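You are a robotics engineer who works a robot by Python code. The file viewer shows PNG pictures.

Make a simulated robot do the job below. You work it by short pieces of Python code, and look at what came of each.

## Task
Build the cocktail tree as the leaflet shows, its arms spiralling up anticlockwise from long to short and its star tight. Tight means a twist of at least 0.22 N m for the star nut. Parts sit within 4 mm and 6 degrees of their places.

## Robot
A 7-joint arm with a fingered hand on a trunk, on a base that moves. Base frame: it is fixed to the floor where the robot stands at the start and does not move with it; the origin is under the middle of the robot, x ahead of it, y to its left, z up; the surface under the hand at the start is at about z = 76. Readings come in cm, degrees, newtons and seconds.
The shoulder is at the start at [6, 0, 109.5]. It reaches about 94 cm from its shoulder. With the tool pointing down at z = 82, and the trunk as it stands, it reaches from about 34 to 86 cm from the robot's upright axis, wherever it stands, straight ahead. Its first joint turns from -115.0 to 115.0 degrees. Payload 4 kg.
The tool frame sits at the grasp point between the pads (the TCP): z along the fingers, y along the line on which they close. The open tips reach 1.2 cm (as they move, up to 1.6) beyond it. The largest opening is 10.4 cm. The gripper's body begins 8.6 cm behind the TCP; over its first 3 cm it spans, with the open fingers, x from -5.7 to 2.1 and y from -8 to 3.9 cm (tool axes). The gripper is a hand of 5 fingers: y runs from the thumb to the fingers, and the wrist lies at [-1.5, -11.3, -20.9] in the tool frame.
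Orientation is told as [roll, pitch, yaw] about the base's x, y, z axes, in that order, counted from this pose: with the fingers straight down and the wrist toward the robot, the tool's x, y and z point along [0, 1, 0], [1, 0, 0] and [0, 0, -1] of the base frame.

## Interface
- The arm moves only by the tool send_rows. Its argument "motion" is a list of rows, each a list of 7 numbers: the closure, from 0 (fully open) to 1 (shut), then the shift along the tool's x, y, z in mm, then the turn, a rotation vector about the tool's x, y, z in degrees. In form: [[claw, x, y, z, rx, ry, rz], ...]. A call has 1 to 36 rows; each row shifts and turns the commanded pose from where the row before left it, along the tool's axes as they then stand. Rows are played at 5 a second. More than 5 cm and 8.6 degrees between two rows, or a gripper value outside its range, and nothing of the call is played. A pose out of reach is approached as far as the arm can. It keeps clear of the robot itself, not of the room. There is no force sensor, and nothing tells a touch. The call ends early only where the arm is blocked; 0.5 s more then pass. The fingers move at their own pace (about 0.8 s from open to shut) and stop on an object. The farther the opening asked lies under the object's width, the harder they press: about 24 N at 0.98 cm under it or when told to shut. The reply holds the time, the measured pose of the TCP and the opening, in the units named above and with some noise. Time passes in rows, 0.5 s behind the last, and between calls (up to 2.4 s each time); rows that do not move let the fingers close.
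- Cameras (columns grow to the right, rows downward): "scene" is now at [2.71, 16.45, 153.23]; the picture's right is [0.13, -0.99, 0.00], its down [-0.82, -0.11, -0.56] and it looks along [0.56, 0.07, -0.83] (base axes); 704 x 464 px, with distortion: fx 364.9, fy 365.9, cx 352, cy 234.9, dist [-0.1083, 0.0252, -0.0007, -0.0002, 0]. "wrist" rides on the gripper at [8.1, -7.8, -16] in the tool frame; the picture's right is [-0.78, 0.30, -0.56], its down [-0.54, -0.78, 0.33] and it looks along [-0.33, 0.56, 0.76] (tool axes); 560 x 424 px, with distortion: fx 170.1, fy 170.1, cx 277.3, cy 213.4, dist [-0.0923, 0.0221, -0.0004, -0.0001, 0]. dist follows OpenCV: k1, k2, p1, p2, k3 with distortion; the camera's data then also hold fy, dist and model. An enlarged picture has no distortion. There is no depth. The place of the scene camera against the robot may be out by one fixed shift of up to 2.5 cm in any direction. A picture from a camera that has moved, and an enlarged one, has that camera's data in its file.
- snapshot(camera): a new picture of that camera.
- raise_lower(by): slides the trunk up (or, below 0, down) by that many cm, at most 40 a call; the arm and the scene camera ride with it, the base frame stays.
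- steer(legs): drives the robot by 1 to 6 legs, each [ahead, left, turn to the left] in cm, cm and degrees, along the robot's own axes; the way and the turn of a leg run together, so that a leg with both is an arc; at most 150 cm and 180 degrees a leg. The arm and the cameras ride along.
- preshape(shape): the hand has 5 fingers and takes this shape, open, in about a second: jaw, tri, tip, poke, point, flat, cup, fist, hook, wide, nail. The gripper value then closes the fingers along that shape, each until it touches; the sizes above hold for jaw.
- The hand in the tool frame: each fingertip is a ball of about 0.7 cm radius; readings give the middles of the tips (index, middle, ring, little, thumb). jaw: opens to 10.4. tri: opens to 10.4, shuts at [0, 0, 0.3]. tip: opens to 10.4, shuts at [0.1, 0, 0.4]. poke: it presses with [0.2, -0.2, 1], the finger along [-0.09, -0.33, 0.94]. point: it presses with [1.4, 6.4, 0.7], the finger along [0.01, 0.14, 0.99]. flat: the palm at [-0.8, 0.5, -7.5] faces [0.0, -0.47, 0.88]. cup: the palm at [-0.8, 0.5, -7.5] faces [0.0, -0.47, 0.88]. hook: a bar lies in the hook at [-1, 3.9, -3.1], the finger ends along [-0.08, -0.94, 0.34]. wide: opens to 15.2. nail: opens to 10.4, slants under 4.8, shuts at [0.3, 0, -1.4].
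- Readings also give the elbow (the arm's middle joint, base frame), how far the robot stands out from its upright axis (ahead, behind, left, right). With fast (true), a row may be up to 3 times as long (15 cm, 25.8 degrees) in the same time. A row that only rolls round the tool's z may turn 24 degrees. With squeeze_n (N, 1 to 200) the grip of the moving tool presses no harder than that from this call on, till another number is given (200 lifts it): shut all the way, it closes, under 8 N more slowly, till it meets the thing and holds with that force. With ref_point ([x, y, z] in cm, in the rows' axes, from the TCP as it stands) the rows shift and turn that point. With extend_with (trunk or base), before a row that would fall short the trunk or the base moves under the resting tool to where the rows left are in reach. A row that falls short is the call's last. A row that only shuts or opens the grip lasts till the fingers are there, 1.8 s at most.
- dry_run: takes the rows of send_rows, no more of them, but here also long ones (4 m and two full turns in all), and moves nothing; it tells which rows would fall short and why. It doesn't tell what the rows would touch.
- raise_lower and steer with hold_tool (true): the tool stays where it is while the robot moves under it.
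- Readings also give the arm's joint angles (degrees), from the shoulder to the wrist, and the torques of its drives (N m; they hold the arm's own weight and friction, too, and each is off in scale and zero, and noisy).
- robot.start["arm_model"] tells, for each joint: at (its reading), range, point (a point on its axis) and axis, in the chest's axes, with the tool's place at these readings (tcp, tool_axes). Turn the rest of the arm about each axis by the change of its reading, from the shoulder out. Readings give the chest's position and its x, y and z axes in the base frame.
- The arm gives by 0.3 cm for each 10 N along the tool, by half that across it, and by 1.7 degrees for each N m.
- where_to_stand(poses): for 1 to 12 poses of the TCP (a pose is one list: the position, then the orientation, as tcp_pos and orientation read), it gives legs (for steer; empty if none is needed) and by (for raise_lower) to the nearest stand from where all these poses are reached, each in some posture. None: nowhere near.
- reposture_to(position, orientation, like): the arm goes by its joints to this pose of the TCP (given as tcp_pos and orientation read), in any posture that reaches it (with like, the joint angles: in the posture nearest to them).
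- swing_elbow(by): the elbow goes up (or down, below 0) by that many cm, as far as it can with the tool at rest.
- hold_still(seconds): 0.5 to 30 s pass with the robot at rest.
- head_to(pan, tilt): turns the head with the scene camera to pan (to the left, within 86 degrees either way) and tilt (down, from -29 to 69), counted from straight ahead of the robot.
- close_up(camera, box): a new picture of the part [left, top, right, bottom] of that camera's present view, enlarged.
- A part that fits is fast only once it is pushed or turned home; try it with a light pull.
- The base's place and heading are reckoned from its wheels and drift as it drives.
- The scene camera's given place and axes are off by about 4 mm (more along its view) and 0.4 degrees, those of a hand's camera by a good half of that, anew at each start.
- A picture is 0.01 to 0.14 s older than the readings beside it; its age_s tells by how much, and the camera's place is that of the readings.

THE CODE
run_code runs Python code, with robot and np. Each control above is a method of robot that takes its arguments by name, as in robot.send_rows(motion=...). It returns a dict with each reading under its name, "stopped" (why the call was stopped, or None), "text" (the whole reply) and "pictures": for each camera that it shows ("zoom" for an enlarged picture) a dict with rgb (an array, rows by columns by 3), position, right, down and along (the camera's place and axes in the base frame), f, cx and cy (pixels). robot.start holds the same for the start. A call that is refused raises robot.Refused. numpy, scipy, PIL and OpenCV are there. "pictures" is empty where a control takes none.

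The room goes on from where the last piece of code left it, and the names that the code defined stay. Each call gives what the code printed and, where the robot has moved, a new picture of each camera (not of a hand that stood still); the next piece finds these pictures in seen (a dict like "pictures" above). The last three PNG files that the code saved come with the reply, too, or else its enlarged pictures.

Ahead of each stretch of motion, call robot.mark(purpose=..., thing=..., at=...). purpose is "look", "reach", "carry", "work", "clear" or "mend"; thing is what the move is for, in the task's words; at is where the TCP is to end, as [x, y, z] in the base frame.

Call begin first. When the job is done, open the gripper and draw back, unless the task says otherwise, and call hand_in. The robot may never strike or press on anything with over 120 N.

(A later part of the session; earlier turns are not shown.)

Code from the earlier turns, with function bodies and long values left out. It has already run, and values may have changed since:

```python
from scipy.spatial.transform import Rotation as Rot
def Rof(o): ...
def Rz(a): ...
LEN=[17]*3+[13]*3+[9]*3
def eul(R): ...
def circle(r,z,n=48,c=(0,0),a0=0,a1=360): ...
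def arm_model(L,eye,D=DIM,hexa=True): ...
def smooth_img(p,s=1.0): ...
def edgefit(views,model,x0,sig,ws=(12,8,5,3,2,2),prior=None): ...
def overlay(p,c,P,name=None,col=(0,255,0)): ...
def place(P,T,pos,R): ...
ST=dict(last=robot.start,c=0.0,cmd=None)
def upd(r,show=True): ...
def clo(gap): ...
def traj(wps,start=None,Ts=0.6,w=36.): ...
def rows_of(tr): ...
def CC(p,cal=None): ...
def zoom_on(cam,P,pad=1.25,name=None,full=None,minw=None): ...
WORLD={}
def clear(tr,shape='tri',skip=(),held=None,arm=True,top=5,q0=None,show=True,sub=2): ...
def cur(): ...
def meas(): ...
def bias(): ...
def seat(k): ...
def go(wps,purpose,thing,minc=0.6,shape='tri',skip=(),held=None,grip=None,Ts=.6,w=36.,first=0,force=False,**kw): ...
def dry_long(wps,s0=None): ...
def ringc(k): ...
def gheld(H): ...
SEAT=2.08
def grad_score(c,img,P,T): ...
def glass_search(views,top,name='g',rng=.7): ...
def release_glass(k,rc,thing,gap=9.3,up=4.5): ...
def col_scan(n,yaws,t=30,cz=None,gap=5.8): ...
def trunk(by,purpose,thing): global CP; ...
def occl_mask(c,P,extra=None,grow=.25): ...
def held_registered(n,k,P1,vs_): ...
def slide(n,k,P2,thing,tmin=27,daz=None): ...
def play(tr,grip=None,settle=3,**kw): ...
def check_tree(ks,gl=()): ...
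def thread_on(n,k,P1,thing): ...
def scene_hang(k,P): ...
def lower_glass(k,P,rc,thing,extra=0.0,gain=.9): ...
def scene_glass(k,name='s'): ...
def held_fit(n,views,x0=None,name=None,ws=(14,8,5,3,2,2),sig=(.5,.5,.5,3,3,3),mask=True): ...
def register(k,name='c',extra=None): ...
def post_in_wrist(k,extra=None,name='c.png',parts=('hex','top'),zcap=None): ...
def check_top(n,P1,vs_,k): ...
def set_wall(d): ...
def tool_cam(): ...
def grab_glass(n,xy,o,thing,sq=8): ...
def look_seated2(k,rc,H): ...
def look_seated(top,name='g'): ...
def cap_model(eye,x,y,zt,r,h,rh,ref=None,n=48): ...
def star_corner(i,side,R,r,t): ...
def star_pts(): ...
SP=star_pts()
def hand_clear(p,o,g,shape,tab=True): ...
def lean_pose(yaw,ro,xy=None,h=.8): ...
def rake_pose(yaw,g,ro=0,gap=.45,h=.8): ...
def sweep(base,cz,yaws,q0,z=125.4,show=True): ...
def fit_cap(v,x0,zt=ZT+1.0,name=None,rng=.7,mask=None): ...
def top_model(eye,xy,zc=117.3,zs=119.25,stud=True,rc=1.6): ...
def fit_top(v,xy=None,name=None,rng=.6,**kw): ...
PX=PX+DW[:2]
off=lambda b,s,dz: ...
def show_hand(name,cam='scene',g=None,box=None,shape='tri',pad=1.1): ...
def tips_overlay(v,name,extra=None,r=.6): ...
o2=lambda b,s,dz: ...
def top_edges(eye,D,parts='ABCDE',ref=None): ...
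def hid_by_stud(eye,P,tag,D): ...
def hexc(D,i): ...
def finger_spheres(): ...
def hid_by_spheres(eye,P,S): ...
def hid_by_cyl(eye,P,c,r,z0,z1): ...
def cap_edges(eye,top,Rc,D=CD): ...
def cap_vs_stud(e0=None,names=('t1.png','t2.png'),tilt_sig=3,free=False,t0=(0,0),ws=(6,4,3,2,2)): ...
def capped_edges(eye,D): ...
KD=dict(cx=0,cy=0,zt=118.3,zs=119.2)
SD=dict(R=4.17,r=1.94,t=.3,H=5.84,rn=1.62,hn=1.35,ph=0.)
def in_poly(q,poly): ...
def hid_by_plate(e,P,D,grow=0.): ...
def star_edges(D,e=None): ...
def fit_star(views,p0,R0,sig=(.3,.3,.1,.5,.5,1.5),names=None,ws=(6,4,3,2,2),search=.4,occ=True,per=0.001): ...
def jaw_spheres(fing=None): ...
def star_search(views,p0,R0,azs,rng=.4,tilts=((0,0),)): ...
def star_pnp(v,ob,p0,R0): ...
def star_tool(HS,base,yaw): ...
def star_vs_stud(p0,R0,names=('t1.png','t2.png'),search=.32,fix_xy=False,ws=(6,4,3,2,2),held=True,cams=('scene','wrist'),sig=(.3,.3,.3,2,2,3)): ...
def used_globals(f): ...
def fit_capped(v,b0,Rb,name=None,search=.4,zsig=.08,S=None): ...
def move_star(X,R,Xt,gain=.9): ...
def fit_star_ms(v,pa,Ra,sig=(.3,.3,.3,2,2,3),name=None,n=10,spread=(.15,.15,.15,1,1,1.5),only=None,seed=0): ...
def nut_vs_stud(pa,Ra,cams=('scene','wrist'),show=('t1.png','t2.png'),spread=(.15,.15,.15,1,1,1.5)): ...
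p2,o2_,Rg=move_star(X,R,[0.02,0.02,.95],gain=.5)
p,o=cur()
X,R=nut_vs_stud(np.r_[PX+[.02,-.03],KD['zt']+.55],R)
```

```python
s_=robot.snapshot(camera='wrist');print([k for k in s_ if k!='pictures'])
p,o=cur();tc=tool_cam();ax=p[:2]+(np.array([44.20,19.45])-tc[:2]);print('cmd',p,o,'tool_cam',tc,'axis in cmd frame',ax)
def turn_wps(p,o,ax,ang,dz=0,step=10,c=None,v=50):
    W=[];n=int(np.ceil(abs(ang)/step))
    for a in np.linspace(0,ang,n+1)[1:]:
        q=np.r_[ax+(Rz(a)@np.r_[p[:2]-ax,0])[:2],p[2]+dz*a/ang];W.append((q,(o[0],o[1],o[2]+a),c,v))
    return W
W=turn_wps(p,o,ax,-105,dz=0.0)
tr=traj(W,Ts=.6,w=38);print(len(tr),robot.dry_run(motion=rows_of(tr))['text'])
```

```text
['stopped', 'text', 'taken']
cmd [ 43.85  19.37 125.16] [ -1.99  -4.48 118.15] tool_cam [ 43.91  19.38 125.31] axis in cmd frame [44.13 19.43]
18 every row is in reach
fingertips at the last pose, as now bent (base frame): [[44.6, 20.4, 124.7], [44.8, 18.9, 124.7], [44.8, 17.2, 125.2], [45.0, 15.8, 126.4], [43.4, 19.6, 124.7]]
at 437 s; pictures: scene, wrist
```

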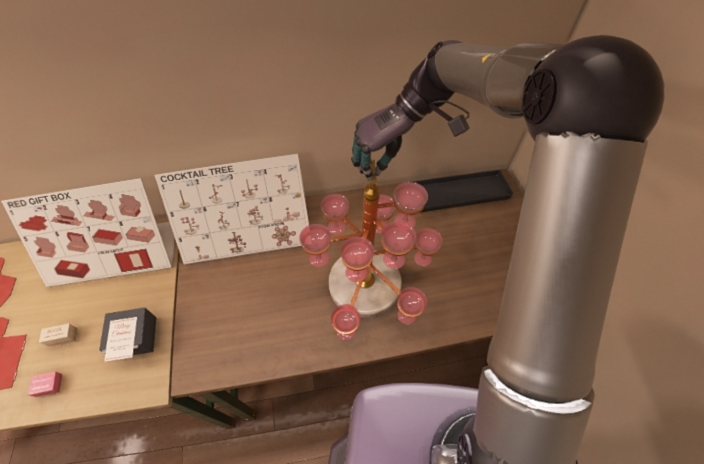

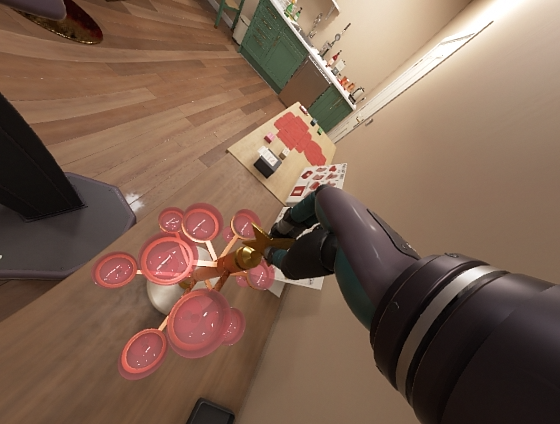

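```python
robot.mark(purpose='work',thing='star nut',at=[float(a) for a in tr[-1,:3]]);r=play(tr)
Rg=Rz(-105)@R
X,R=nut_vs_stud(np.r_[PX+[.05,-.03],KD['zt']+.35],Rg,cams=('wrist',),show=('t2.png',),spread=(.15,.15,.15,.5,.5,3))
vs=zoom_on('scene',np.array([np.r_[PX,116],np.r_[PX,129]]),1.05,name='t1.png')
```

```text
t 440.5 tcp [43.99, 19.63, 125.12] [-2.3, -4.6, 12.9] gap 0.0 stop None 
 q [-62.5, 27.0, -46.6, 110.1, -135.9, -12.3, 152.6] elbow [3.38, 14.03, 166.25] chest [-9.87, 0.28, 135.1] 
 tips [[0.7, 0.56, 0.32], [-1.13, 0.48, 0.38], [-2.8, 0.31, 0.08], [-4.21, 0.21, -1.19], [-0.06, -0.81, 0.29]] tq [0.38, -17.98, -1.73, -6.36, 0.46, 0.65, 0.28]
 off aim [-0.15 -0.1  -0.04] [-0.31 -0.12 -0.25]
wrist star base [ 43.91  19.38 118.7 ] tilt [ 0.45 -0.03] az 96.7 [(119, 132)]
post off wrist [-0.09 -0.02  0.02] [(45, 80)]
NUT [-0.01  0.01  0.38] each [[-0.01, 0.01, 0.38]] tilt [ 0.45 -0.03] az 96.7
at 441 s; pictures: scene, wrist, t2.png, t1.png
```

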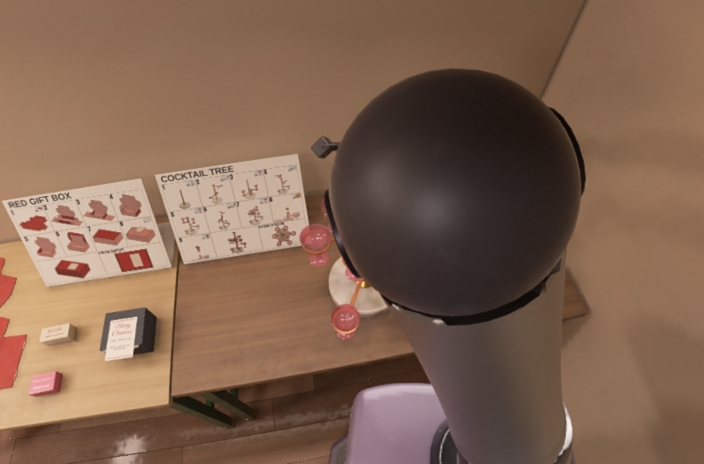

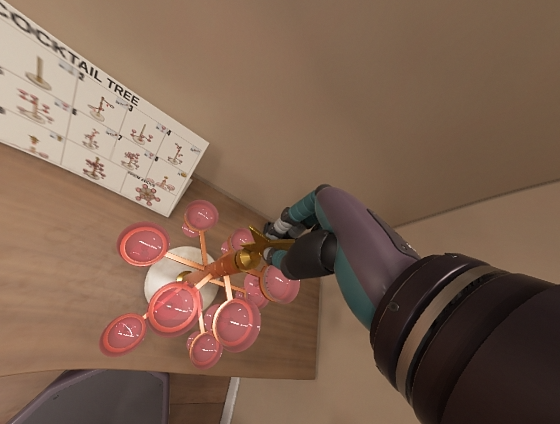

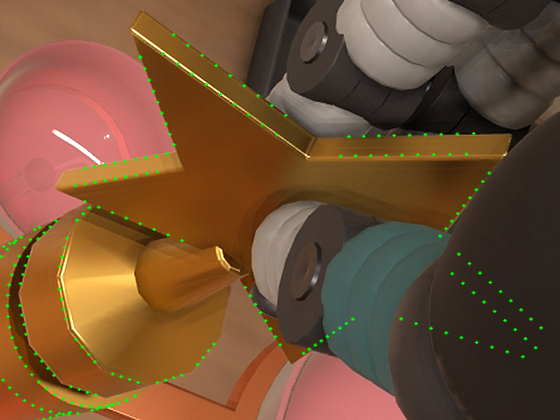

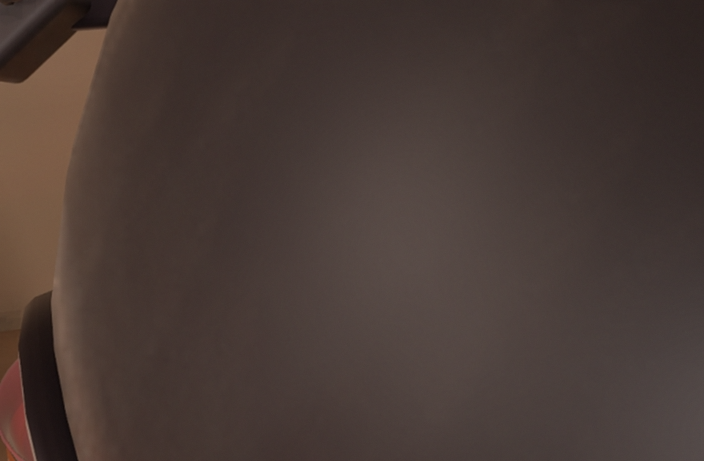

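```python
def tree_rot(cam='wrist',name='t3.png',a0=0,rng=8,v=None):
    pts=np.vstack([circle(3.8,ringc(k)[2],6,ringc(k)[:2])[0] for k in range(9)]);v=v or zoom_on(cam,pts,1.05);c=CC(v);Ps=[];Ts=[]
    t,o=meas();S=jaw_spheres();S=np.c_[S[:,:3]@Rof(o).T+t,S[:,3]]
    for k in range(9):
        p,R=seat(k);R=R@Rz(a0);P,T=arm_model(LEN[k],R.T@(c['position']-p),hexa=False);m=(P[:,0]>2.4)&((P[:,0]<LEN[k]-3.4)|(np.hypot(P[:,0]-LEN[k],P[:,1])>3.4));P,T=place(P[m],T[m],p,R)
        m=~hid_by_spheres(c['position'],P,S)&~hid_by_cyl(c['position'],P,np.r_[PX,0],1.7,87,120)
        for j in range(9):
            z=ringc(j)[2]+SEAT;m&=~(hid_by_cyl(c['position'],P,np.r_[PX,0]+Rz(a0)@(ringc(j)-np.r_[PX,0]),3.8,z-.5,z)&(P[:,2]<z))
        Ps.append(P[m]);Ts.append(T[m])
    O=np.r_[PX,0];P,T=np.vstack(Ps)-O,np.vstack(Ts);img=smooth_img(v,1.5);gs=np.arange(-.4,.41,.1)
    b=max((grad_score(c,img,*place(P,T,O+[u,w,0],Rz(a))),a,u,w) for a in np.arange(-rng,rng+.1,.5) for u in gs for w in gs)
    model=lambda x,i,ref:(c,*place(P,T,O+[x[1],x[2],x[3]],Rz(x[0])))
    x,info=edgefit([v],model,[*b[1:],0],[2,.3,.3,.1],ws=(3,2,2));overlay(v,*model(x,0,x)[:2],name);print('tree turned',round(a0+x[0],2),'shift',x[1:],info);return a0+x[0]
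tree_rot()
p,o=cur();tc=tool_cam();print(p,tc,'axis cmd',p[:2]+np.array([43.94,19.38])-tc[:2])
for ye in(165,172,180):
    dry_long([(np.r_[44.1,19.5,125.2],(0,0,y)) for y in(30,60,90,120,150,ye)]+[(np.r_[44.1,19.5,125.2],(0,0,y)) for y in(150,120,90,60,30,10)])
```

```text
tree turned 0.26 shift [-0.18 -0.01  0.02] [(170, 221)]
[ 44.14  19.73 125.16] [ 44.01  19.67 125.31] axis cmd [44.07 19.44]
every row is in reach
every row is in reach
every row is in reach
at 441 s; pictures: scene, wrist, t3.png
```

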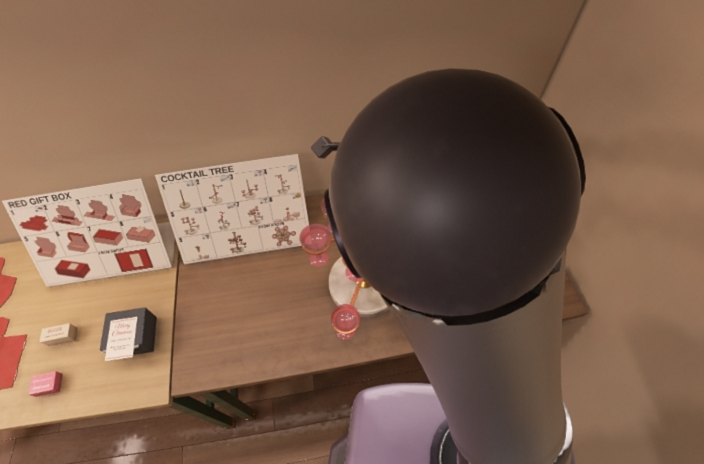

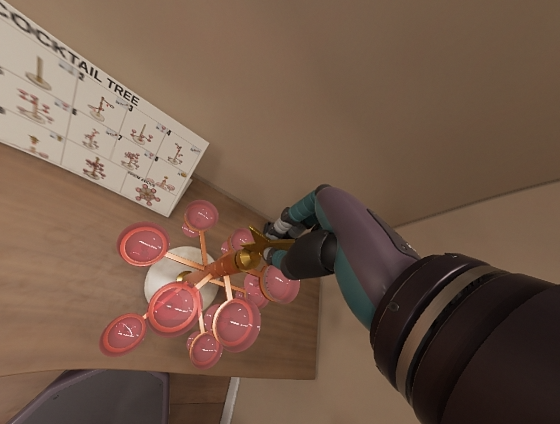

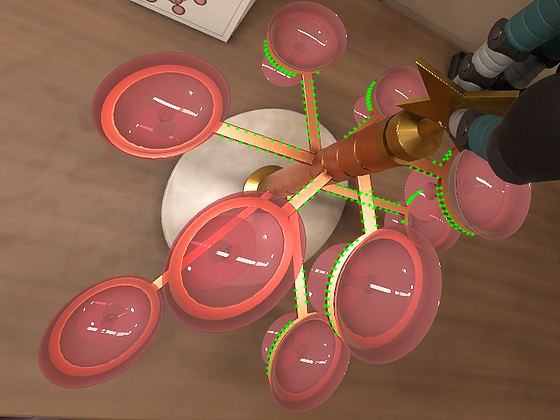

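```python
def set_star(az,h):
    WORLD['star']=SP@Rz(az).T+np.r_[PX+[.05,0],KD['zt']+h]
set_star(96.7,.35);AXC=np.array([44.10,19.44]);ZC_=125.22;co=clo(9.8)
p,o=cur();ST['c']=co
wps=[('wait',.4),(np.r_[AXC,ZC_],(0,0,45),co,20),(np.r_[AXC,ZC_],(0,0,110),co,20),(np.r_[AXC,ZC_],(0,0,160),co,20),(np.r_[AXC,ZC_],(0,0,178),clo(7),20)]
tr=traj(wps,Ts=.6,w=75);cl=clear(tr,shape='jaw',sub=4);print(len(tr),robot.dry_run(motion=rows_of(tr))['text'].split('\n')[0],tr[:,5:].round(2).T)
if cl[0][1][0]>.6:
    robot.mark(purpose='reach',thing='star nut',at=[float(a) for a in tr[-1,:3]]);r=play(tr,fast=True)
    X,R=nut_vs_stud(np.r_[PX+[.05,-.03],KD['zt']+.35],Rz(96.7+180),cams=('wrist',),show=('t2.png',),spread=(.2,.2,.15,.5,.5,3))
    vs=zoom_on('scene',np.array([np.r_[PX,116],np.r_[PX,129]]),1.05,name='t1.png');print(tool_cam(),cur()[0])
```

```text
clear: hand-star 0.8@9.5, hand-post 6.0@17, hand-cap 6.3@17, hand-T8 7.4@17, hand-H8 7.9@11.25 | joint margin (np.float64(-5.0), 17.0) q end [ -33.   60.  -36.   49. -143. -115.    9.]
18 every row is in reach [[ 13.15  13.15  13.15  14.94  21.16  31.81  45.55  59.44  73.38  87.33 101.28 115.23 129.18 143.13 157.08 168.55 175.53 178.  ]
 [  0.06   0.06   0.06   0.06   0.06   0.06   0.06   0.06   0.06   0.06   0.06   0.06   0.06   0.06   0.12   0.2    0.29   0.33]]
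t 445.8 tcp [43.96, 19.55, 125.14] [0.1, 0.3, 178.0] gap 6.89 stop None 
 q [-25.4, 55.3, -14.6, 50.0, -157.5, -111.1, 16.5] elbow [22.14, 12.51, 154.99] chest [-9.73, 0.18, 134.85] 
 tips [[0.6, 4.08, 0.43], [-1.09, 4.17, 0.36], [-2.86, 4.3, -0.06], [-4.27, 4.5, -1.29], [0.02, -4.16, 0.31]] tq [0.78, -31.12, -1.25, -6.09, 0.29, -0.76, 0.19]
 off aim [-0.14  0.11 -0.08] [0.1 0.3 0. ]
wrist star base [ 44.13  19.69 118.82] tilt [-0.08 -0.19] az -83.9 [(106, 135)]
post off wrist [0.11 0.32 0.04] [(59, 109)]
NUT [ 0.01 -0.02  0.48] each [[0.01, -0.02, 0.48]] tilt [-0.08 -0.19] az -83.9
[ 44.15  19.54 125.32] [ 44.1   19.44 125.22]
at 446 s; pictures: scene, wrist, t2.png, t1.png
```

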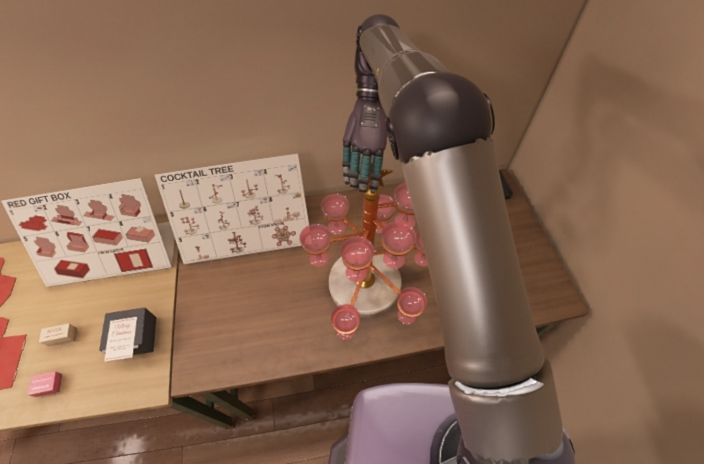

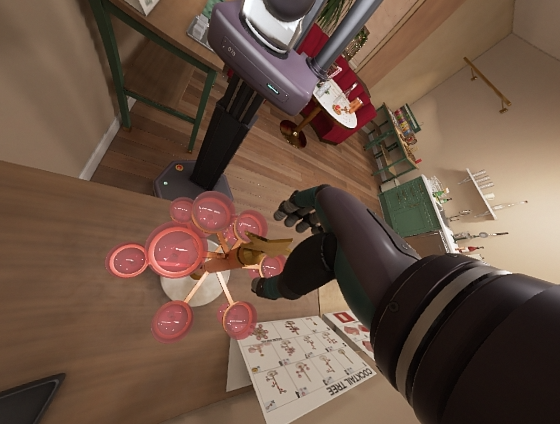

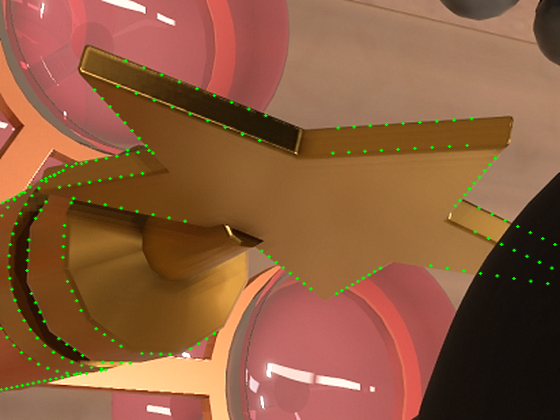

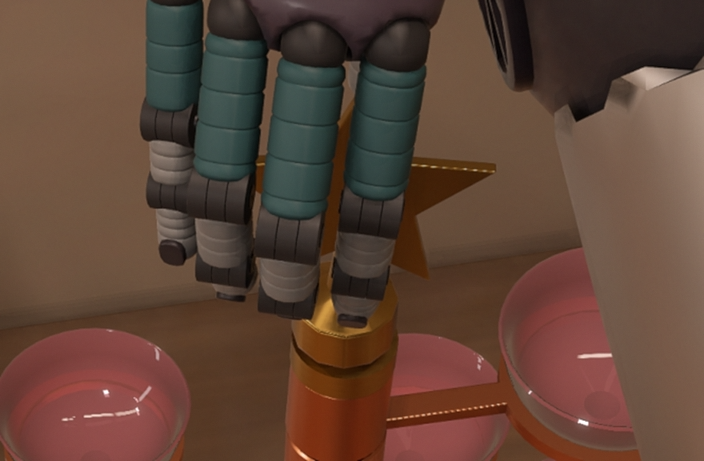

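```python
def gap_cam(az,h0,cam='scene',name='t1.png',v=None):
    v=v or zoom_on(cam,np.array([np.r_[PX+[a,b],z] for a in(-1.6,1.6) for b in(-1.6,1.6) for z in(116.5,120.5)]),1.1,minw=(16,11));c=CC(v);eye=c['position'];O=np.r_[PX,0]
    t,o=meas();S=jaw_spheres();S=np.c_[S[:,:3]@Rof(o).T+t,S[:,3]*.9];R=Rz(az);b0=O+[0,0,KD['zt']+h0]
    P0,T0,m,tg=star_edges(SD,R.T@(eye-b0));Pn,Tn=place(P0,T0,b0,R);u=(eye-b0)[:2]/np.linalg.norm((eye-b0)[:2])
    m&=np.isin(tg,['B','T'])&~hid_by_spheres(eye,Pn,S)&((Pn-b0)[:,:2]@u>.25);Pn,Tn,tn_=Pn[m],Tn[m],tg[m]
    Q,TQ,tq=capped_edges(eye-O,KD);Q=Q+O;mq=np.isin(tq,['A','F','B','H'])&~hid_by_cyl(eye,Q,b0,1.62,b0[2],b0[2]+1.4)&~hid_by_spheres(eye,Q,S)&(((Q-O)[:,:2]@u>.3)|(tq=='B')|(tq=='H'));Q,TQ=Q[mq],TQ[mq]
    img=smooth_img(v,1.5);gs=np.arange(-.4,.41,.02);b=max((grad_score(c,img,Q+[a,b,0],TQ),a,b) for a in gs for b in gs);of=np.r_[b[1:],0]
    hs=np.arange(-.2,.21,.01);dh=hs[np.argmax([grad_score(c,img,Pn+of+[0,0,h],Tn) for h in hs])]
    model=lambda x,i,ref:(c,np.vstack([Q+[x[0],x[1],0],Pn+x[:3]]),np.vstack([TQ,Tn]))
    x,info=edgefit([v],model,[of[0],of[1],dh],[.1,.1,.1],ws=(4,3,2,2));overlay(v,*model(x,0,x)[:2],name);print(cam,'gap %.3f'%(h0+x[2]),'post off',x[:2],info);ST['gv']=v;return h0+x[2]
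GAPS=[(98.8,gap_cam(276.1,.35))];GV=[ST['gv']];gap_cam(276.1,.35,'wrist','t2.png');GW=[ST['gv']]
```

```text
scene gap 0.348 post off [ 0.02 -0.02] [(81, 135)]
wrist gap 0.448 post off [0.09 0.33] [(87, 130)]
at 446 s; pictures: t1.png, t2.png
```

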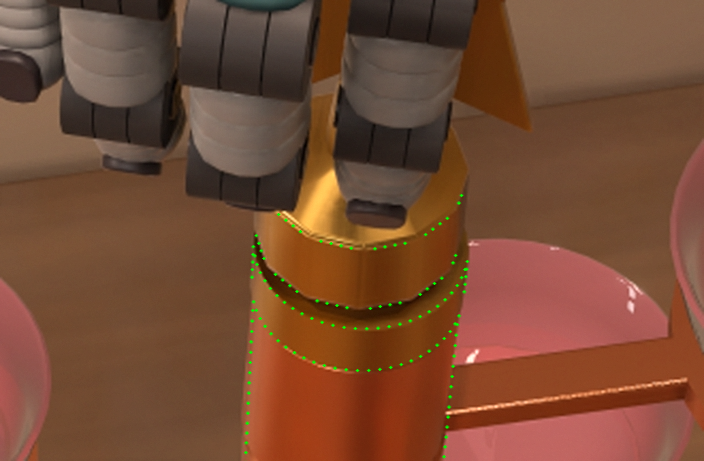

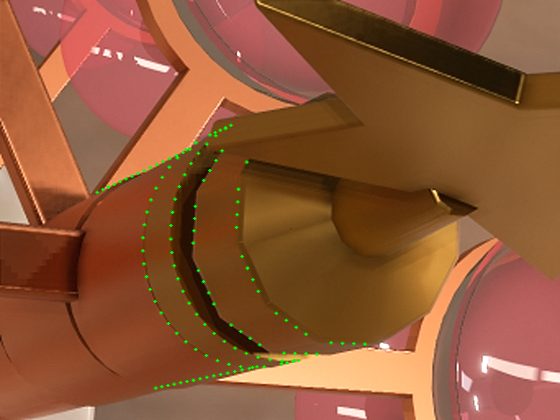

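```python
def roll_rows(ang,w,c,ramp=.5):
    """pure rolls about the tool's z (positive = clockwise from above), trapezoid"""
    n=int(np.ceil((abs(ang)/w+ramp)/.2));T=n*.2;t=np.linspace(0,T,n*20+1);v=np.minimum(1,np.minimum(t,T-t)/ramp);s=np.r_[0,np.cumsum((v[1:]+v[:-1])/2)];d=np.diff(s[::20])/s[-1]*ang
    cs=c if np.ndim(c) else [c]*n
    return [[float(k),0,0,0,0,0,float(a)] for k,a in zip(cs,d)]
def send(rows,purpose,**kw):
    d=robot.dry_run(motion=rows)
    if 'fall short' in d['text']: print(d['text']);raise RuntimeError('not played')
    p,o=cur();R=Rof(o)
    for r_ in rows: p=p+R@np.array(r_[1:4])/10;R=R@Rot.from_rotvec(np.radians(r_[4:7])).as_matrix()
    robot.mark(purpose=purpose,thing='star nut',at=[float(a) for a in p]);r=upd(robot.send_rows(motion=rows,**kw));ST['c']=rows[-1][0]
    o2=eul(R);o2[2]=o[2]+((o2[2]-o[2]+180+sum(r_[6] for r_ in rows))%360-180)-sum(r_[6] for r_ in rows);ST['cmd']=np.r_[p,o2];print(' cmd',p,o2,'off aim',*bias());return r
def stroke(ang,w=55,sq=12,pre=None):
    rows=([pre] if pre else [])+[[1.,0,0,0,0,0,0]]*2+roll_rows(ang,w,1.)
    return send(rows,'work',squeeze_n=sq)
def star_az(az,h):
    pa=np.r_[PX+[.05,0],KD['zt']+h];t=tool_cam();o=meas()[1];pa=np.r_[t[:2],pa[2]+(t[2]-cur()[0][2])];Ra=Rz(az);Pw=place(SP,SP,pa,Ra)[0]
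    v=zoom_on('wrist',Pw[(Pw-t)@Rof(o)[:,0]>-2.6],1.1);p,R=fit_star_ms(v,pa,Ra,spread=(.2,.2,.15,.4,.4,5),sig=(.3,.3,.3,1,1,6),name='t2.png',n=8)
    a=np.degrees(np.arctan2(R[1,0],R[0,0]));print('  plate against the hand %.1f'%((a-o[2]-90+90)%180-90),'axis in tool',(Rof(o).T@(p+R@[0,0,SD['H']]-t)).round(2));return a
p,o=cur();d=Rof(o).T@np.r_[np.array([44.09,19.49])-p[:2],-.05]*10
r=stroke(165,pre=[clo(4.),float(d[0]),float(d[1]),float(d[2]),0,0,0])
az=star_az(13+90-8,.3);tree_rot(rng=4)
```

```text
t 452.9 tcp [43.92, 19.5, 125.04] [0.2, -0.1, 12.6] gap 0.2 stop None 
 q [-64.9, 30.6, -53.6, 107.2, -127.5, -22.4, 147.1] elbow [3.72, 16.07, 165.04] chest [-9.99, 0.13, 134.96] 
 tips [[0.54, 0.59, 0.32], [-1.05, 1.05, 0.26], [-2.81, 1.22, 0.03], [-4.35, 0.61, -1.09], [-0.11, -0.71, 0.31]] tq [0.5, -19.14, -3.56, -7.5, 0.5, 0.95, 0.33]
 cmd [ 44.09  19.49 125.17] [ 0.  0. 13.] off aim [-0.17  0.01 -0.13] [ 0.2 -0.1 -0.4]
wrist star base [ 44.03  19.4  118.69] tilt [ 0.15 -0.07] az 111.1 [(100, 126)]
  plate against the hand 8.5 axis in tool [-0.12 -0.06  0.61]
tree turned 0.18 shift [-0.05 -0.02  0.01] [(169, 219)]
at 453 s; pictures: scene, wrist, t2.png, t3.png
```

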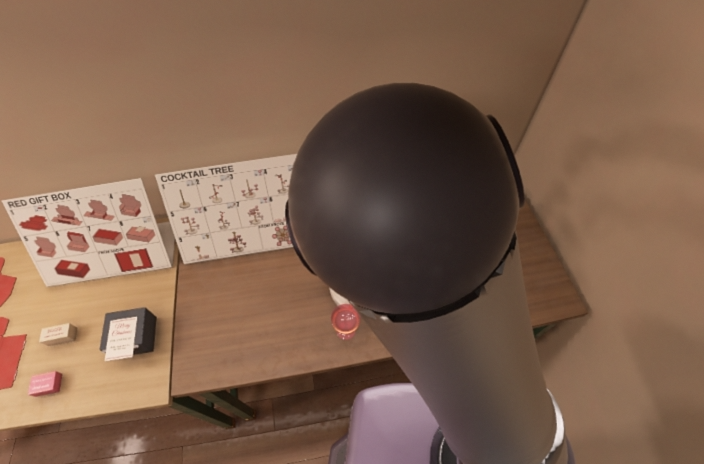

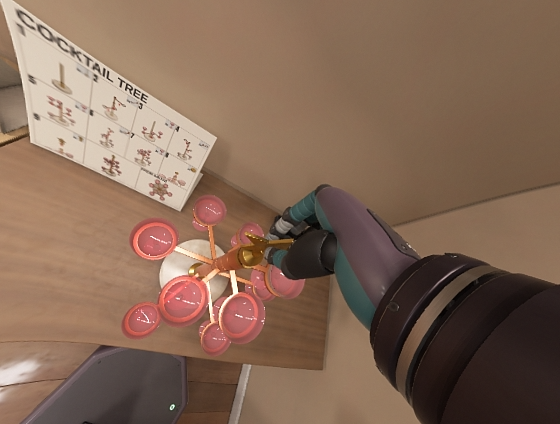

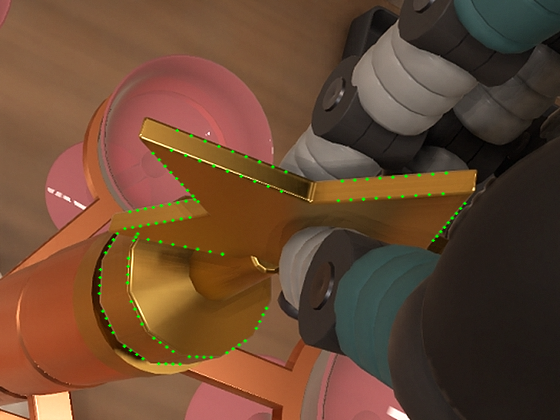

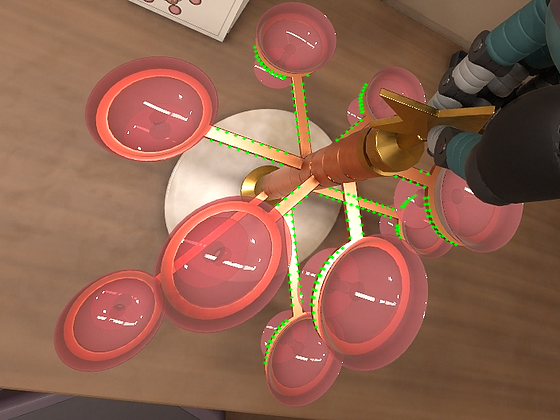

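```python
def back_rows(ang=180,w=85):
    rows=roll_rows(-ang,w,co);n=len(rows)
    for i,g in zip((n-3,n-2,n-1),(9.,8.,7.)): rows[i][0]=float(clo(g))
    return [[float(co),0,0,0,0,0,0.0]]+rows
def rows_clear(rows):
    p,o=cur();R=Rof(o);X=[np.r_[p,o,rows[0][0]]]
    for r_ in rows: p=p+R@np.array(r_[1:4])/10;R=R@Rot.from_rotvec(np.radians(r_[4:7])).as_matrix();e=eul(R);e[2]=X[-1][5]+((e[2]-X[-1][5]+180)%360-180);X.append(np.r_[p,e,r_[0]])
    return clear(np.array(X),shape='jaw',sub=4,arm=False,top=2)
dry_long([(cur()[0],(0,0,y)) for y in(3,30,60,90,120,150,170,183,170,150,120,90,60,30,15,3)])
r=send(roll_rows(10,25,1.,ramp=.2),'work')
set_star(101,.3);rows=back_rows();rows_clear(rows);print(len(rows))
r=send(rows,'reach')
az=star_az(281,.3);GAPS.append((98.8+175,gap_cam(az,.3)));GV.append(ST['gv']);print(GAPS)
```

```text
every row is in reach
t 454.1 tcp [43.91, 19.49, 125.07] [-0.1, -0.2, 2.7] gap 0.04 stop None 
 q [-75.1, 38.8, -66.3, 106.6, -126.1, -26.1, 159.9] elbow [1.58, 21.35, 162.27] chest [-9.96, 0.25, 135.0] 
 tips [[0.54, 0.59, 0.32], [-1.05, 1.05, 0.26], [-2.81, 1.22, 0.03], [-4.35, 0.61, -1.09], [-0.11, -0.71, 0.31]] tq [0.58, -19.02, -4.75, -7.17, 0.63, 1.0, 0.31]
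 cmd [ 44.09  19.49 125.17] [0. 0. 3.] off aim [-0.18  0.   -0.1 ] [-0.1 -0.2 -0.3]
clear: hand-star 0.7@8.25, hand-post 6.0@15 | joint margin (99, 0) q end [ -75.   39.  -66.  107. -126.  -26.  160.]
15
t 458.7 tcp [43.9, 19.67, 125.08] [0.2, 0.1, -177.1] gap 7.16 stop None 
 q [-28.6, 56.7, -20.4, 49.0, -156.3, -112.9, 10.6] elbow [21.45, 14.16, 154.2] chest [-9.84, 0.27, 135.02] 
 tips [[0.62, 4.09, 0.4], [-1.09, 4.28, 0.36], [-2.76, 4.24, 0.03], [-4.25, 4.43, -1.31], [-0.03, -4.49, 0.3]] tq [0.7, -31.29, -1.88, -5.88, 0.18, -0.75, 0.19]
 cmd [ 44.09  19.49 125.17] [  0.   0. 183.] off aim [-0.19  0.18 -0.09] [ 0.2  0.1 -0.1]
wrist star base [ 44.1   19.69 118.62] tilt [-0.04 -0.13] az -79.0 [(113, 138)]
  plate against the hand 8.1 axis in tool [-0.04  0.06  0.65]
scene gap 0.297 post off [ 0.02 -0.02] [(75, 134)]
[(98.8, np.float64(0.3481480864187617)), (273.8, np.float64(0.2970950130877601))]
at 459 s; pictures: scene, wrist, t2.png, t1.png
```

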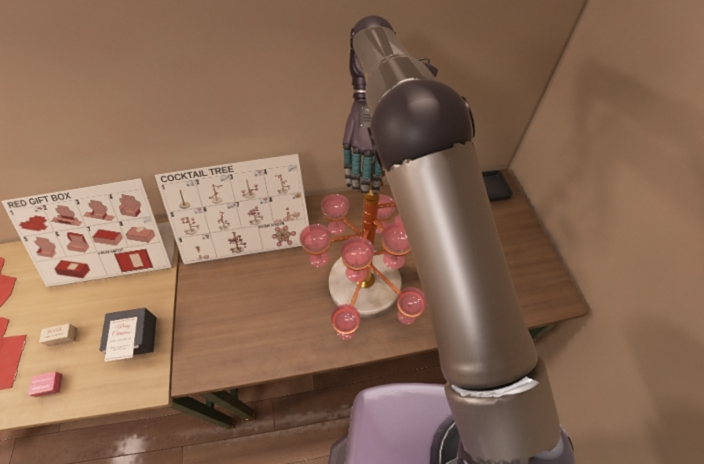

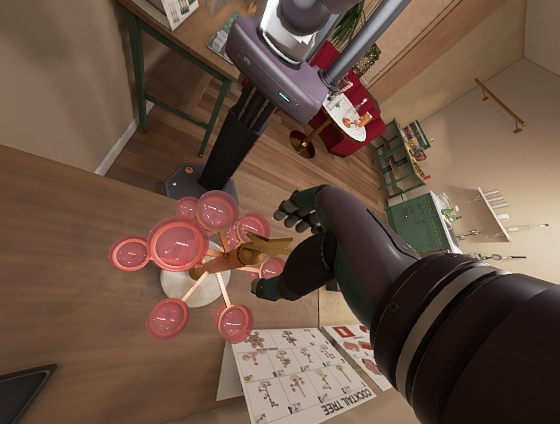

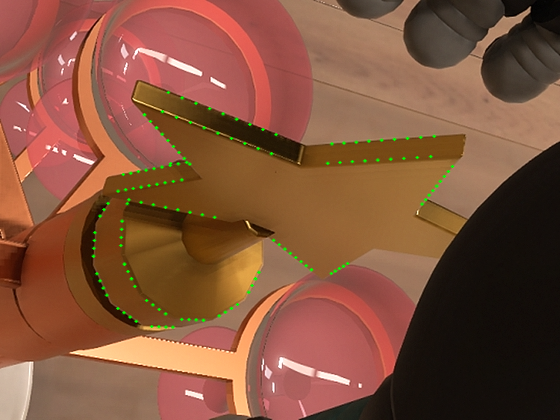

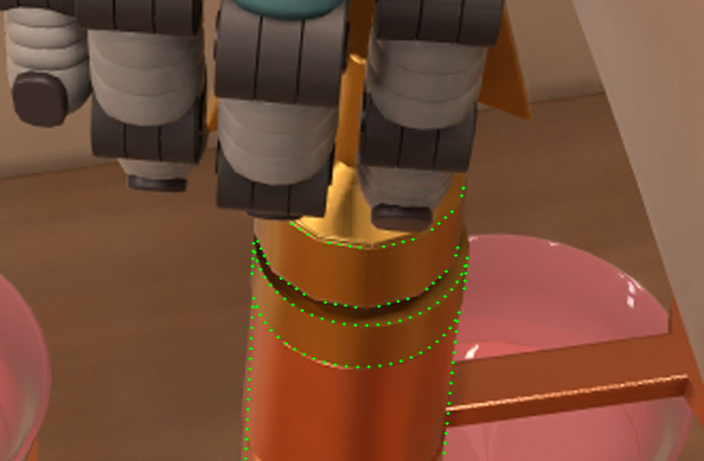

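```python
def cycle():
    r=stroke(180,w=60,sq=12);az=star_az(3+90+8,GAPS[-1][1]-.06);a=tree_rot(rng=4);lag=(az-meas()[1][2]-90+90)%180-90
    if abs(a-.2)>1.2 or lag>15: print('STOP: resistance');return False
    set_star(az,GAPS[-1][1]-.06);rows=back_rows();cl=rows_clear(rows);assert cl[0][1][0]>.5
    r=send(rows,'reach');az2=star_az(az+180,GAPS[-1][1]-.06);GAPS.append((GAPS[-1][0]+180,float(gap_cam(az2,GAPS[-1][1]-.06))));GV.append(ST['gv']);print(np.round(GAPS,3).tolist());return True
ok=cycle()
if ok and GAPS[-1][1]>.2: ok=cycle()
```

```text
t 465.8 tcp [43.98, 19.46, 125.08] [0.0, -0.6, 2.7] gap 0.0 stop None 
 q [-74.7, 38.1, -65.4, 106.9, -126.8, -25.0, 160.3] elbow [1.66, 20.72, 162.29] chest [-9.89, 0.26, 135.04] 
 tips [[0.61, 0.38, 0.58], [-1.19, 0.84, 0.45], [-2.87, 1.13, -0.05], [-4.15, 0.19, -1.26], [-0.06, -0.76, 0.36]] tq [-0.35, -19.79, -4.32, -7.22, 0.57, 0.62, 0.36]
 cmd [ 44.09  19.49 125.17] [0. 0. 3.] off aim [-0.11 -0.03 -0.09] [ 0.  -0.6 -0.3]
wrist star base [ 43.93  19.4  118.57] tilt [ 0.16 -0.01] az 102.4 [(94, 122)]
  plate against the hand 9.7 axis in tool [-0.02 -0.17  0.67]
tree turned 0.32 shift [-0.06  0.1   0.02] [(197, 240)]
clear: hand-star 0.7@8.5, hand-post 6.0@15 | joint margin (99, 0) q end [ -75.   38.  -65.  107. -127.  -25.  160.]
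t 470.6 tcp [43.99, 19.61, 125.09] [0.4, 0.4, -177.2] gap 7.54 stop None 
 q [-28.3, 56.3, -19.5, 49.3, -157.1, -112.4, 11.0] elbow [21.34, 14.04, 154.41] chest [-9.89, 0.29, 134.96] 
 tips [[0.62, 4.27, 0.32], [-1.13, 4.33, 0.37], [-2.67, 4.39, 0.04], [-4.19, 4.06, -1.19], [-0.02, -4.27, 0.42]] tq [1.11, -31.18, -1.82, -5.95, 0.21, -0.75, 0.19]
 cmd [ 44.09  19.49 125.17] [  0.   0. 183.] off aim [-0.1   0.12 -0.08] [ 0.4  0.4 -0.2]
wrist star base [ 44.09  19.75 118.51] tilt [-0.54  0.23] az -79.2 [(107, 135)]
  plate against the hand 8.0 axis in tool [-0.19  0.12  0.89]
scene gap 0.233 post off [ 0.02 -0.02] [(78, 135)]
[[98.8, 0.348], [273.8, 0.297], [453.8, 0.233]]
t 477.5 tcp [43.88, 19.71, 125.03] [-0.3, -0.3, 2.9] gap 0.09 stop None 
 q [-74.9, 38.5, -65.9, 106.8, -126.3, -25.7, 159.7] elbow [1.53, 21.03, 162.42] chest [-9.98, 0.26, 135.07] 
 tips [[0.5, 0.63, 0.34], [-1.12, 0.85, 0.36], [-2.72, 1.14, -0.04], [-4.28, 4.32, -1.15], [0.0, -0.83, 0.35]] tq [0.84, -19.92, -5.47, -7.17, 0.32, 1.09, 0.26]
 cmd [ 44.09  19.49 125.17] [0. 0. 3.] off aim [-0.21  0.22 -0.14] [-0.3 -0.3 -0.1]
wrist star base [ 43.84  19.26 118.56] tilt [0.24 0.06] az 101.8 [(95, 121)]
  plate against the hand 8.9 axis in tool [-0.11 -0.08  0.72]
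tree turned -0.08 shift [-0.14 -0.08  0.04] [(187, 231)]
clear: hand-star 0.8@8.5, hand-post 6.0@15 | joint margin (99, 0) q end [ -75.   38.  -66.  107. -126.  -26.  160.]
t 482.2 tcp [43.89, 19.59, 125.21] [0.2, 0.2, -177.2] gap 7.06 stop None 
 q [-28.5, 56.4, -20.0, 49.3, -156.6, -112.7, 10.7] elbow [21.68, 14.06, 154.34] chest [-9.9, 0.31, 135.0] 
 tips [[0.65, 4.15, 0.44], [-0.99, 4.4, 0.38], [-2.7, 4.28, 0.06], [-4.23, 4.37, -1.31], [0.06, -4.14, 0.31]] tq [0.7, -32.47, -1.51, -5.49, 0.15, -0.65, 0.08]
 cmd [ 44.09  19.49 125.17] [  0.   0. 183.] off aim [-0.2   0.1   0.04] [ 0.2  0.2 -0.2]
wrist star base [ 44.05  19.82 118.58] tilt [-0.06 -0.17] az -78.7 [(105, 135)]
  plate against the hand 8.5 axis in tool [-0.06  0.03  0.85]
scene gap 0.172 post off [ 0.02 -0.03] [(75, 132)]
[[98.8, 0.348], [273.8, 0.297], [453.8, 0.233], [633.8, 0.172]]
at 482 s; pictures: scene, wrist, t3.png, t2.png, t1.png
```

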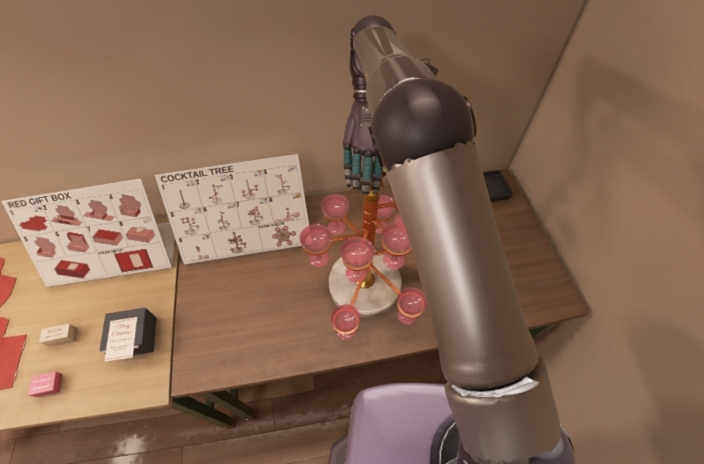

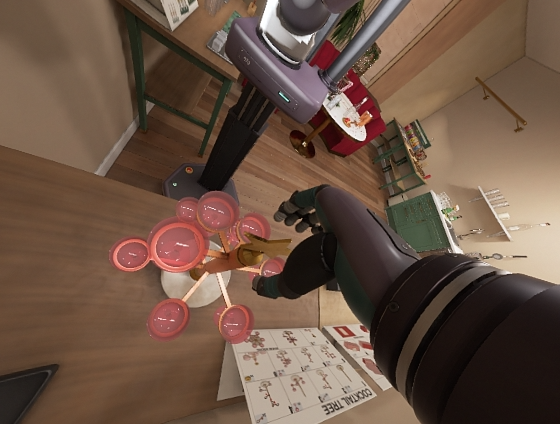

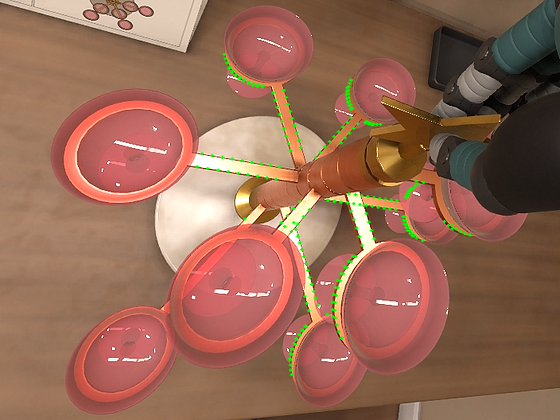

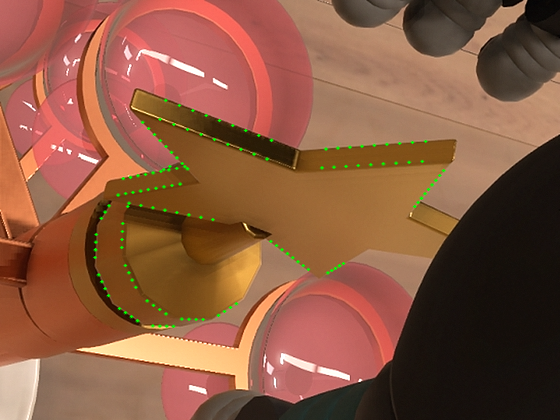

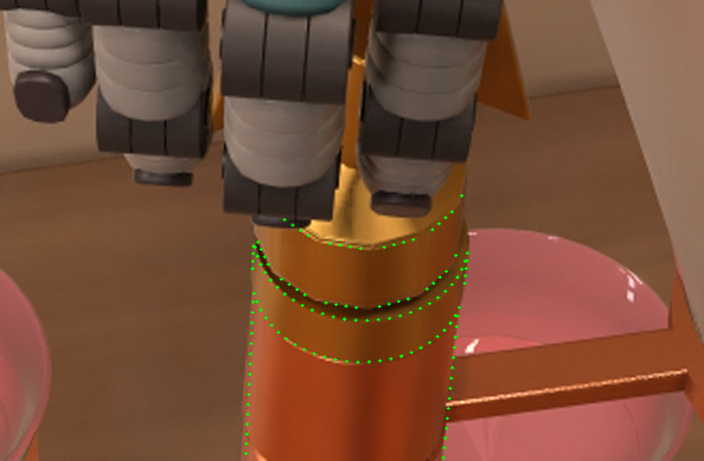

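```python
gap_cam(281.3,.2,'wrist','t2.png')
r=stroke(180,w=60,sq=12,pre=[float(clo(4.)),0,0,1.7,0,0,0]);az=star_az(3+90+8,.11);a=tree_rot(rng=4);lag=(az-meas()[1][2]-90+90)%180-90;gap_cam(az,.12,'wrist','t3.png')
if abs(a-.2)<1.2 and lag<15:
    set_star(az,.11);rows=back_rows();cl=rows_clear(rows);assert cl[0][1][0]>.5
    r=send(rows,'reach');az2=star_az(az+180,.11);GAPS.append((GAPS[-1][0]+180,float(gap_cam(az2,.11))));GV.append(ST['gv']);print(np.round(GAPS,3).tolist());gap_cam(az2,.15,'wrist','t2.png')
```

```text
wrist gap 0.258 post off [0.03 0.44] [(77, 126)]
t 488.7 tcp [43.96, 19.4, 124.92] [-0.2, -0.3, 2.7] gap 0.01 stop None 
 q [-75.0, 38.9, -66.1, 106.9, -125.4, -25.6, 159.3] elbow [1.92, 20.94, 162.0] chest [-9.87, 0.15, 135.06] 
 tips [[0.78, 0.38, 0.46], [-1.16, 0.71, 0.38], [-2.74, 0.99, 0.05], [-4.37, 0.21, -1.2], [0.03, -0.95, 0.27]] tq [0.09, -19.03, -4.04, -5.67, 0.2, 0.21, 0.23]
 cmd [ 44.09  19.49 125.  ] [0. 0. 3.] off aim [-0.13 -0.09 -0.08] [-0.2 -0.3 -0.3]
wrist star base [ 43.84  19.25 118.44] tilt [0.21 0.06] az 100.3 [(93, 121)]
  plate against the hand 7.6 axis in tool [-0.03 -0.16  0.72]
tree turned 0.3 shift [-0.21 -0.1   0.03] [(195, 236)]
wrist gap 0.130 post off [-0.17 -0.15] [(79, 122)]
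clear: hand-star 0.7@8.25, hand-post 5.8@15 | joint margin (99, 0) q end [ -75.   39.  -66.  107. -125.  -26.  159.]
t 493.4 tcp [44.08, 19.61, 124.89] [0.2, 0.1, -177.0] gap 6.55 stop None 
 q [-27.9, 56.5, -18.6, 49.2, -157.4, -112.4, 10.9] elbow [21.9, 13.68, 154.21] chest [-9.8, 0.14, 135.06] 
 tips [[0.57, 3.78, 0.5], [-1.11, 4.22, 0.34], [-2.86, 4.23, -0.01], [-4.26, 4.26, -1.22], [0.02, -3.49, 0.47]] tq [0.62, -31.53, -1.65, -5.62, 0.11, -0.64, 0.09]
 cmd [ 44.09  19.49 125.  ] [  0.   0. 183.] off aim [-0.01  0.12 -0.11] [0.2 0.1 0. ]
wrist star base [ 44.07  19.77 118.49] tilt [-0.03 -0.19] az -80.5 [(110, 138)]
  plate against the hand 6.5 axis in tool [-0.08  0.07  0.7 ]
scene gap 0.111 post off [ 0.02 -0.03] [(82, 136)]
[[98.8, 0.348], [273.8, 0.297], [453.8, 0.233], [633.8, 0.172], [813.8, 0.111]]
wrist gap 0.199 post off [0.04 0.39] [(81, 127)]
at 493 s; pictures: scene, wrist, t3.png, t1.png, t2.png
```

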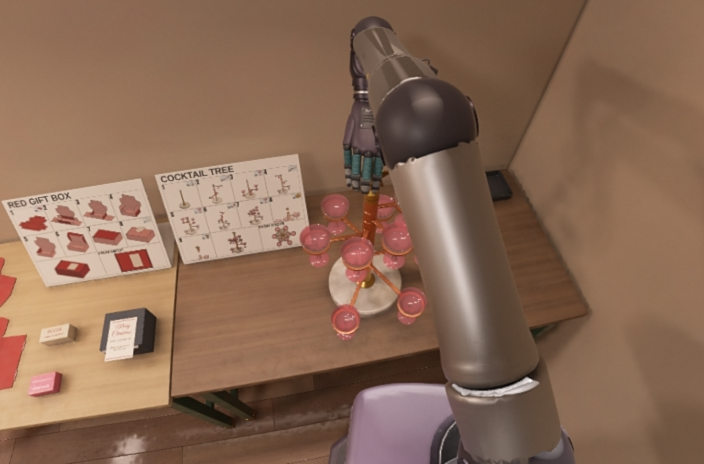

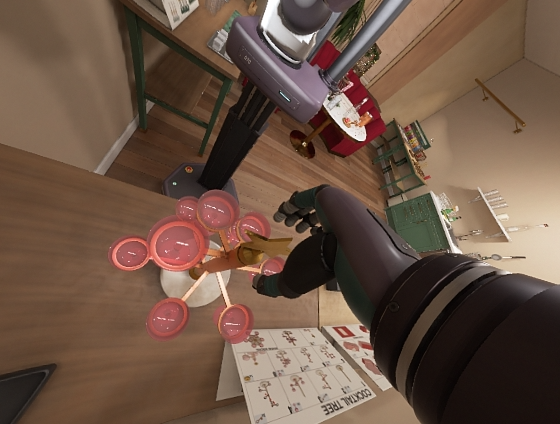

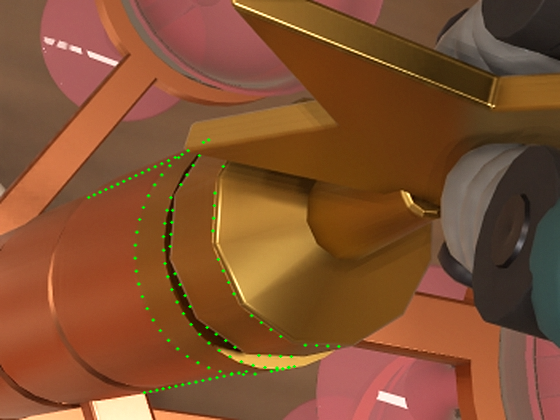

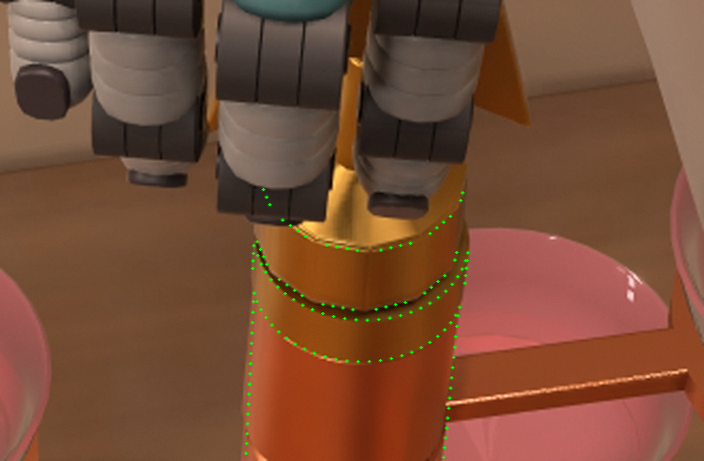

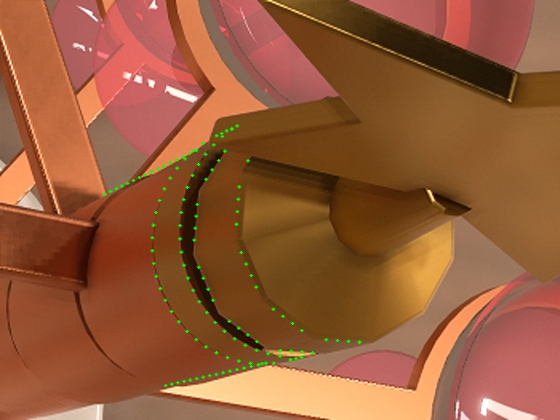

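```python
r=stroke(180,w=55,sq=12);az=star_az(3+90+8,.05);a=tree_rot(rng=6);lag=(az-meas()[1][2]-90+90)%180-90;gap_cam(az,.07,'wrist','t3.png')
if abs(a-.2)<1.2 and lag<15:
    set_star(az,.05);rows=back_rows();cl=rows_clear(rows);assert cl[0][1][0]>.5
    r=send(rows,'reach');az2=star_az(az+180,.05);GAPS.append((GAPS[-1][0]+180,float(gap_cam(az2,.05))));GV.append(ST['gv']);print(np.round(GAPS,3).tolist());gap_cam(az2,.12,'wrist','t2.png')
```

```text
t 501.3 tcp [43.79, 19.51, 124.83] [0.2, -0.5, 2.5] gap 0.23 stop None 
 q [-74.6, 38.3, -65.2, 107.1, -125.9, -25.1, 159.6] elbow [1.84, 21.08, 162.62] chest [-10.02, 0.38, 135.03] 
 tips [[0.57, 0.65, 0.39], [-1.09, 0.92, 0.33], [-2.81, 1.11, -0.09], [-4.3, 4.3, -1.19], [-0.05, -0.75, 0.27]] tq [0.59, -19.73, -5.01, -7.5, 0.5, 1.08, 0.32]
 cmd [ 44.09  19.49 125.  ] [0. 0. 3.] off aim [-0.3   0.02 -0.17] [ 0.2 -0.5 -0.5]
wrist star base [ 43.85  19.41 118.39] tilt [ 0.24 -0.02] az 98.8 [(97, 122)]
  plate against the hand 6.3 axis in tool [-0.07 -0.02  0.76]
tree turned 0.06 shift [-0.14  0.14  0.1 ] [(179, 222)]
wrist gap 0.208 post off [-0.14  0.01] [(67, 119)]
clear: hand-star 0.7@8.25, hand-post 5.8@15 | joint margin (99, 0) q end [ -75.   38.  -65.  107. -126.  -25.  160.]
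t 505.9 tcp [43.98, 19.62, 125.0] [0.2, 0.4, -177.3] gap 7.48 stop None 
 q [-28.3, 56.5, -19.6, 49.4, -156.7, -112.3, 10.8] elbow [21.52, 13.92, 154.48] chest [-9.77, 0.24, 135.03] 
 tips [[0.62, 4.32, 0.44], [-1.13, 4.24, 0.43], [-2.7, 4.35, -0.02], [-4.18, 4.22, -1.16], [0.02, -4.29, 0.34]] tq [0.71, -31.26, -1.73, -5.81, 0.24, -0.7, 0.18]
 cmd [ 44.09  19.49 125.  ] [  0.   0. 183.] off aim [-0.11  0.13  0.  ] [ 0.2  0.4 -0.3]
wrist star base [ 43.98  19.81 118.52] tilt [-0.07 -0.14] az -81.8 [(113, 138)]
  plate against the hand 5.5 axis in tool [-0.08  0.11  0.78]
scene gap 0.058 post off [ 0.02 -0.02] [(78, 130)]
[[98.8, 0.348], [273.8, 0.297], [453.8, 0.233], [633.8, 0.172], [813.8, 0.111], [993.8, 0.058]]
wrist gap 0.136 post off [-0.05  0.45] [(80, 125)]
at 506 s; pictures: scene, wrist, t3.png, t1.png, t2.png
```

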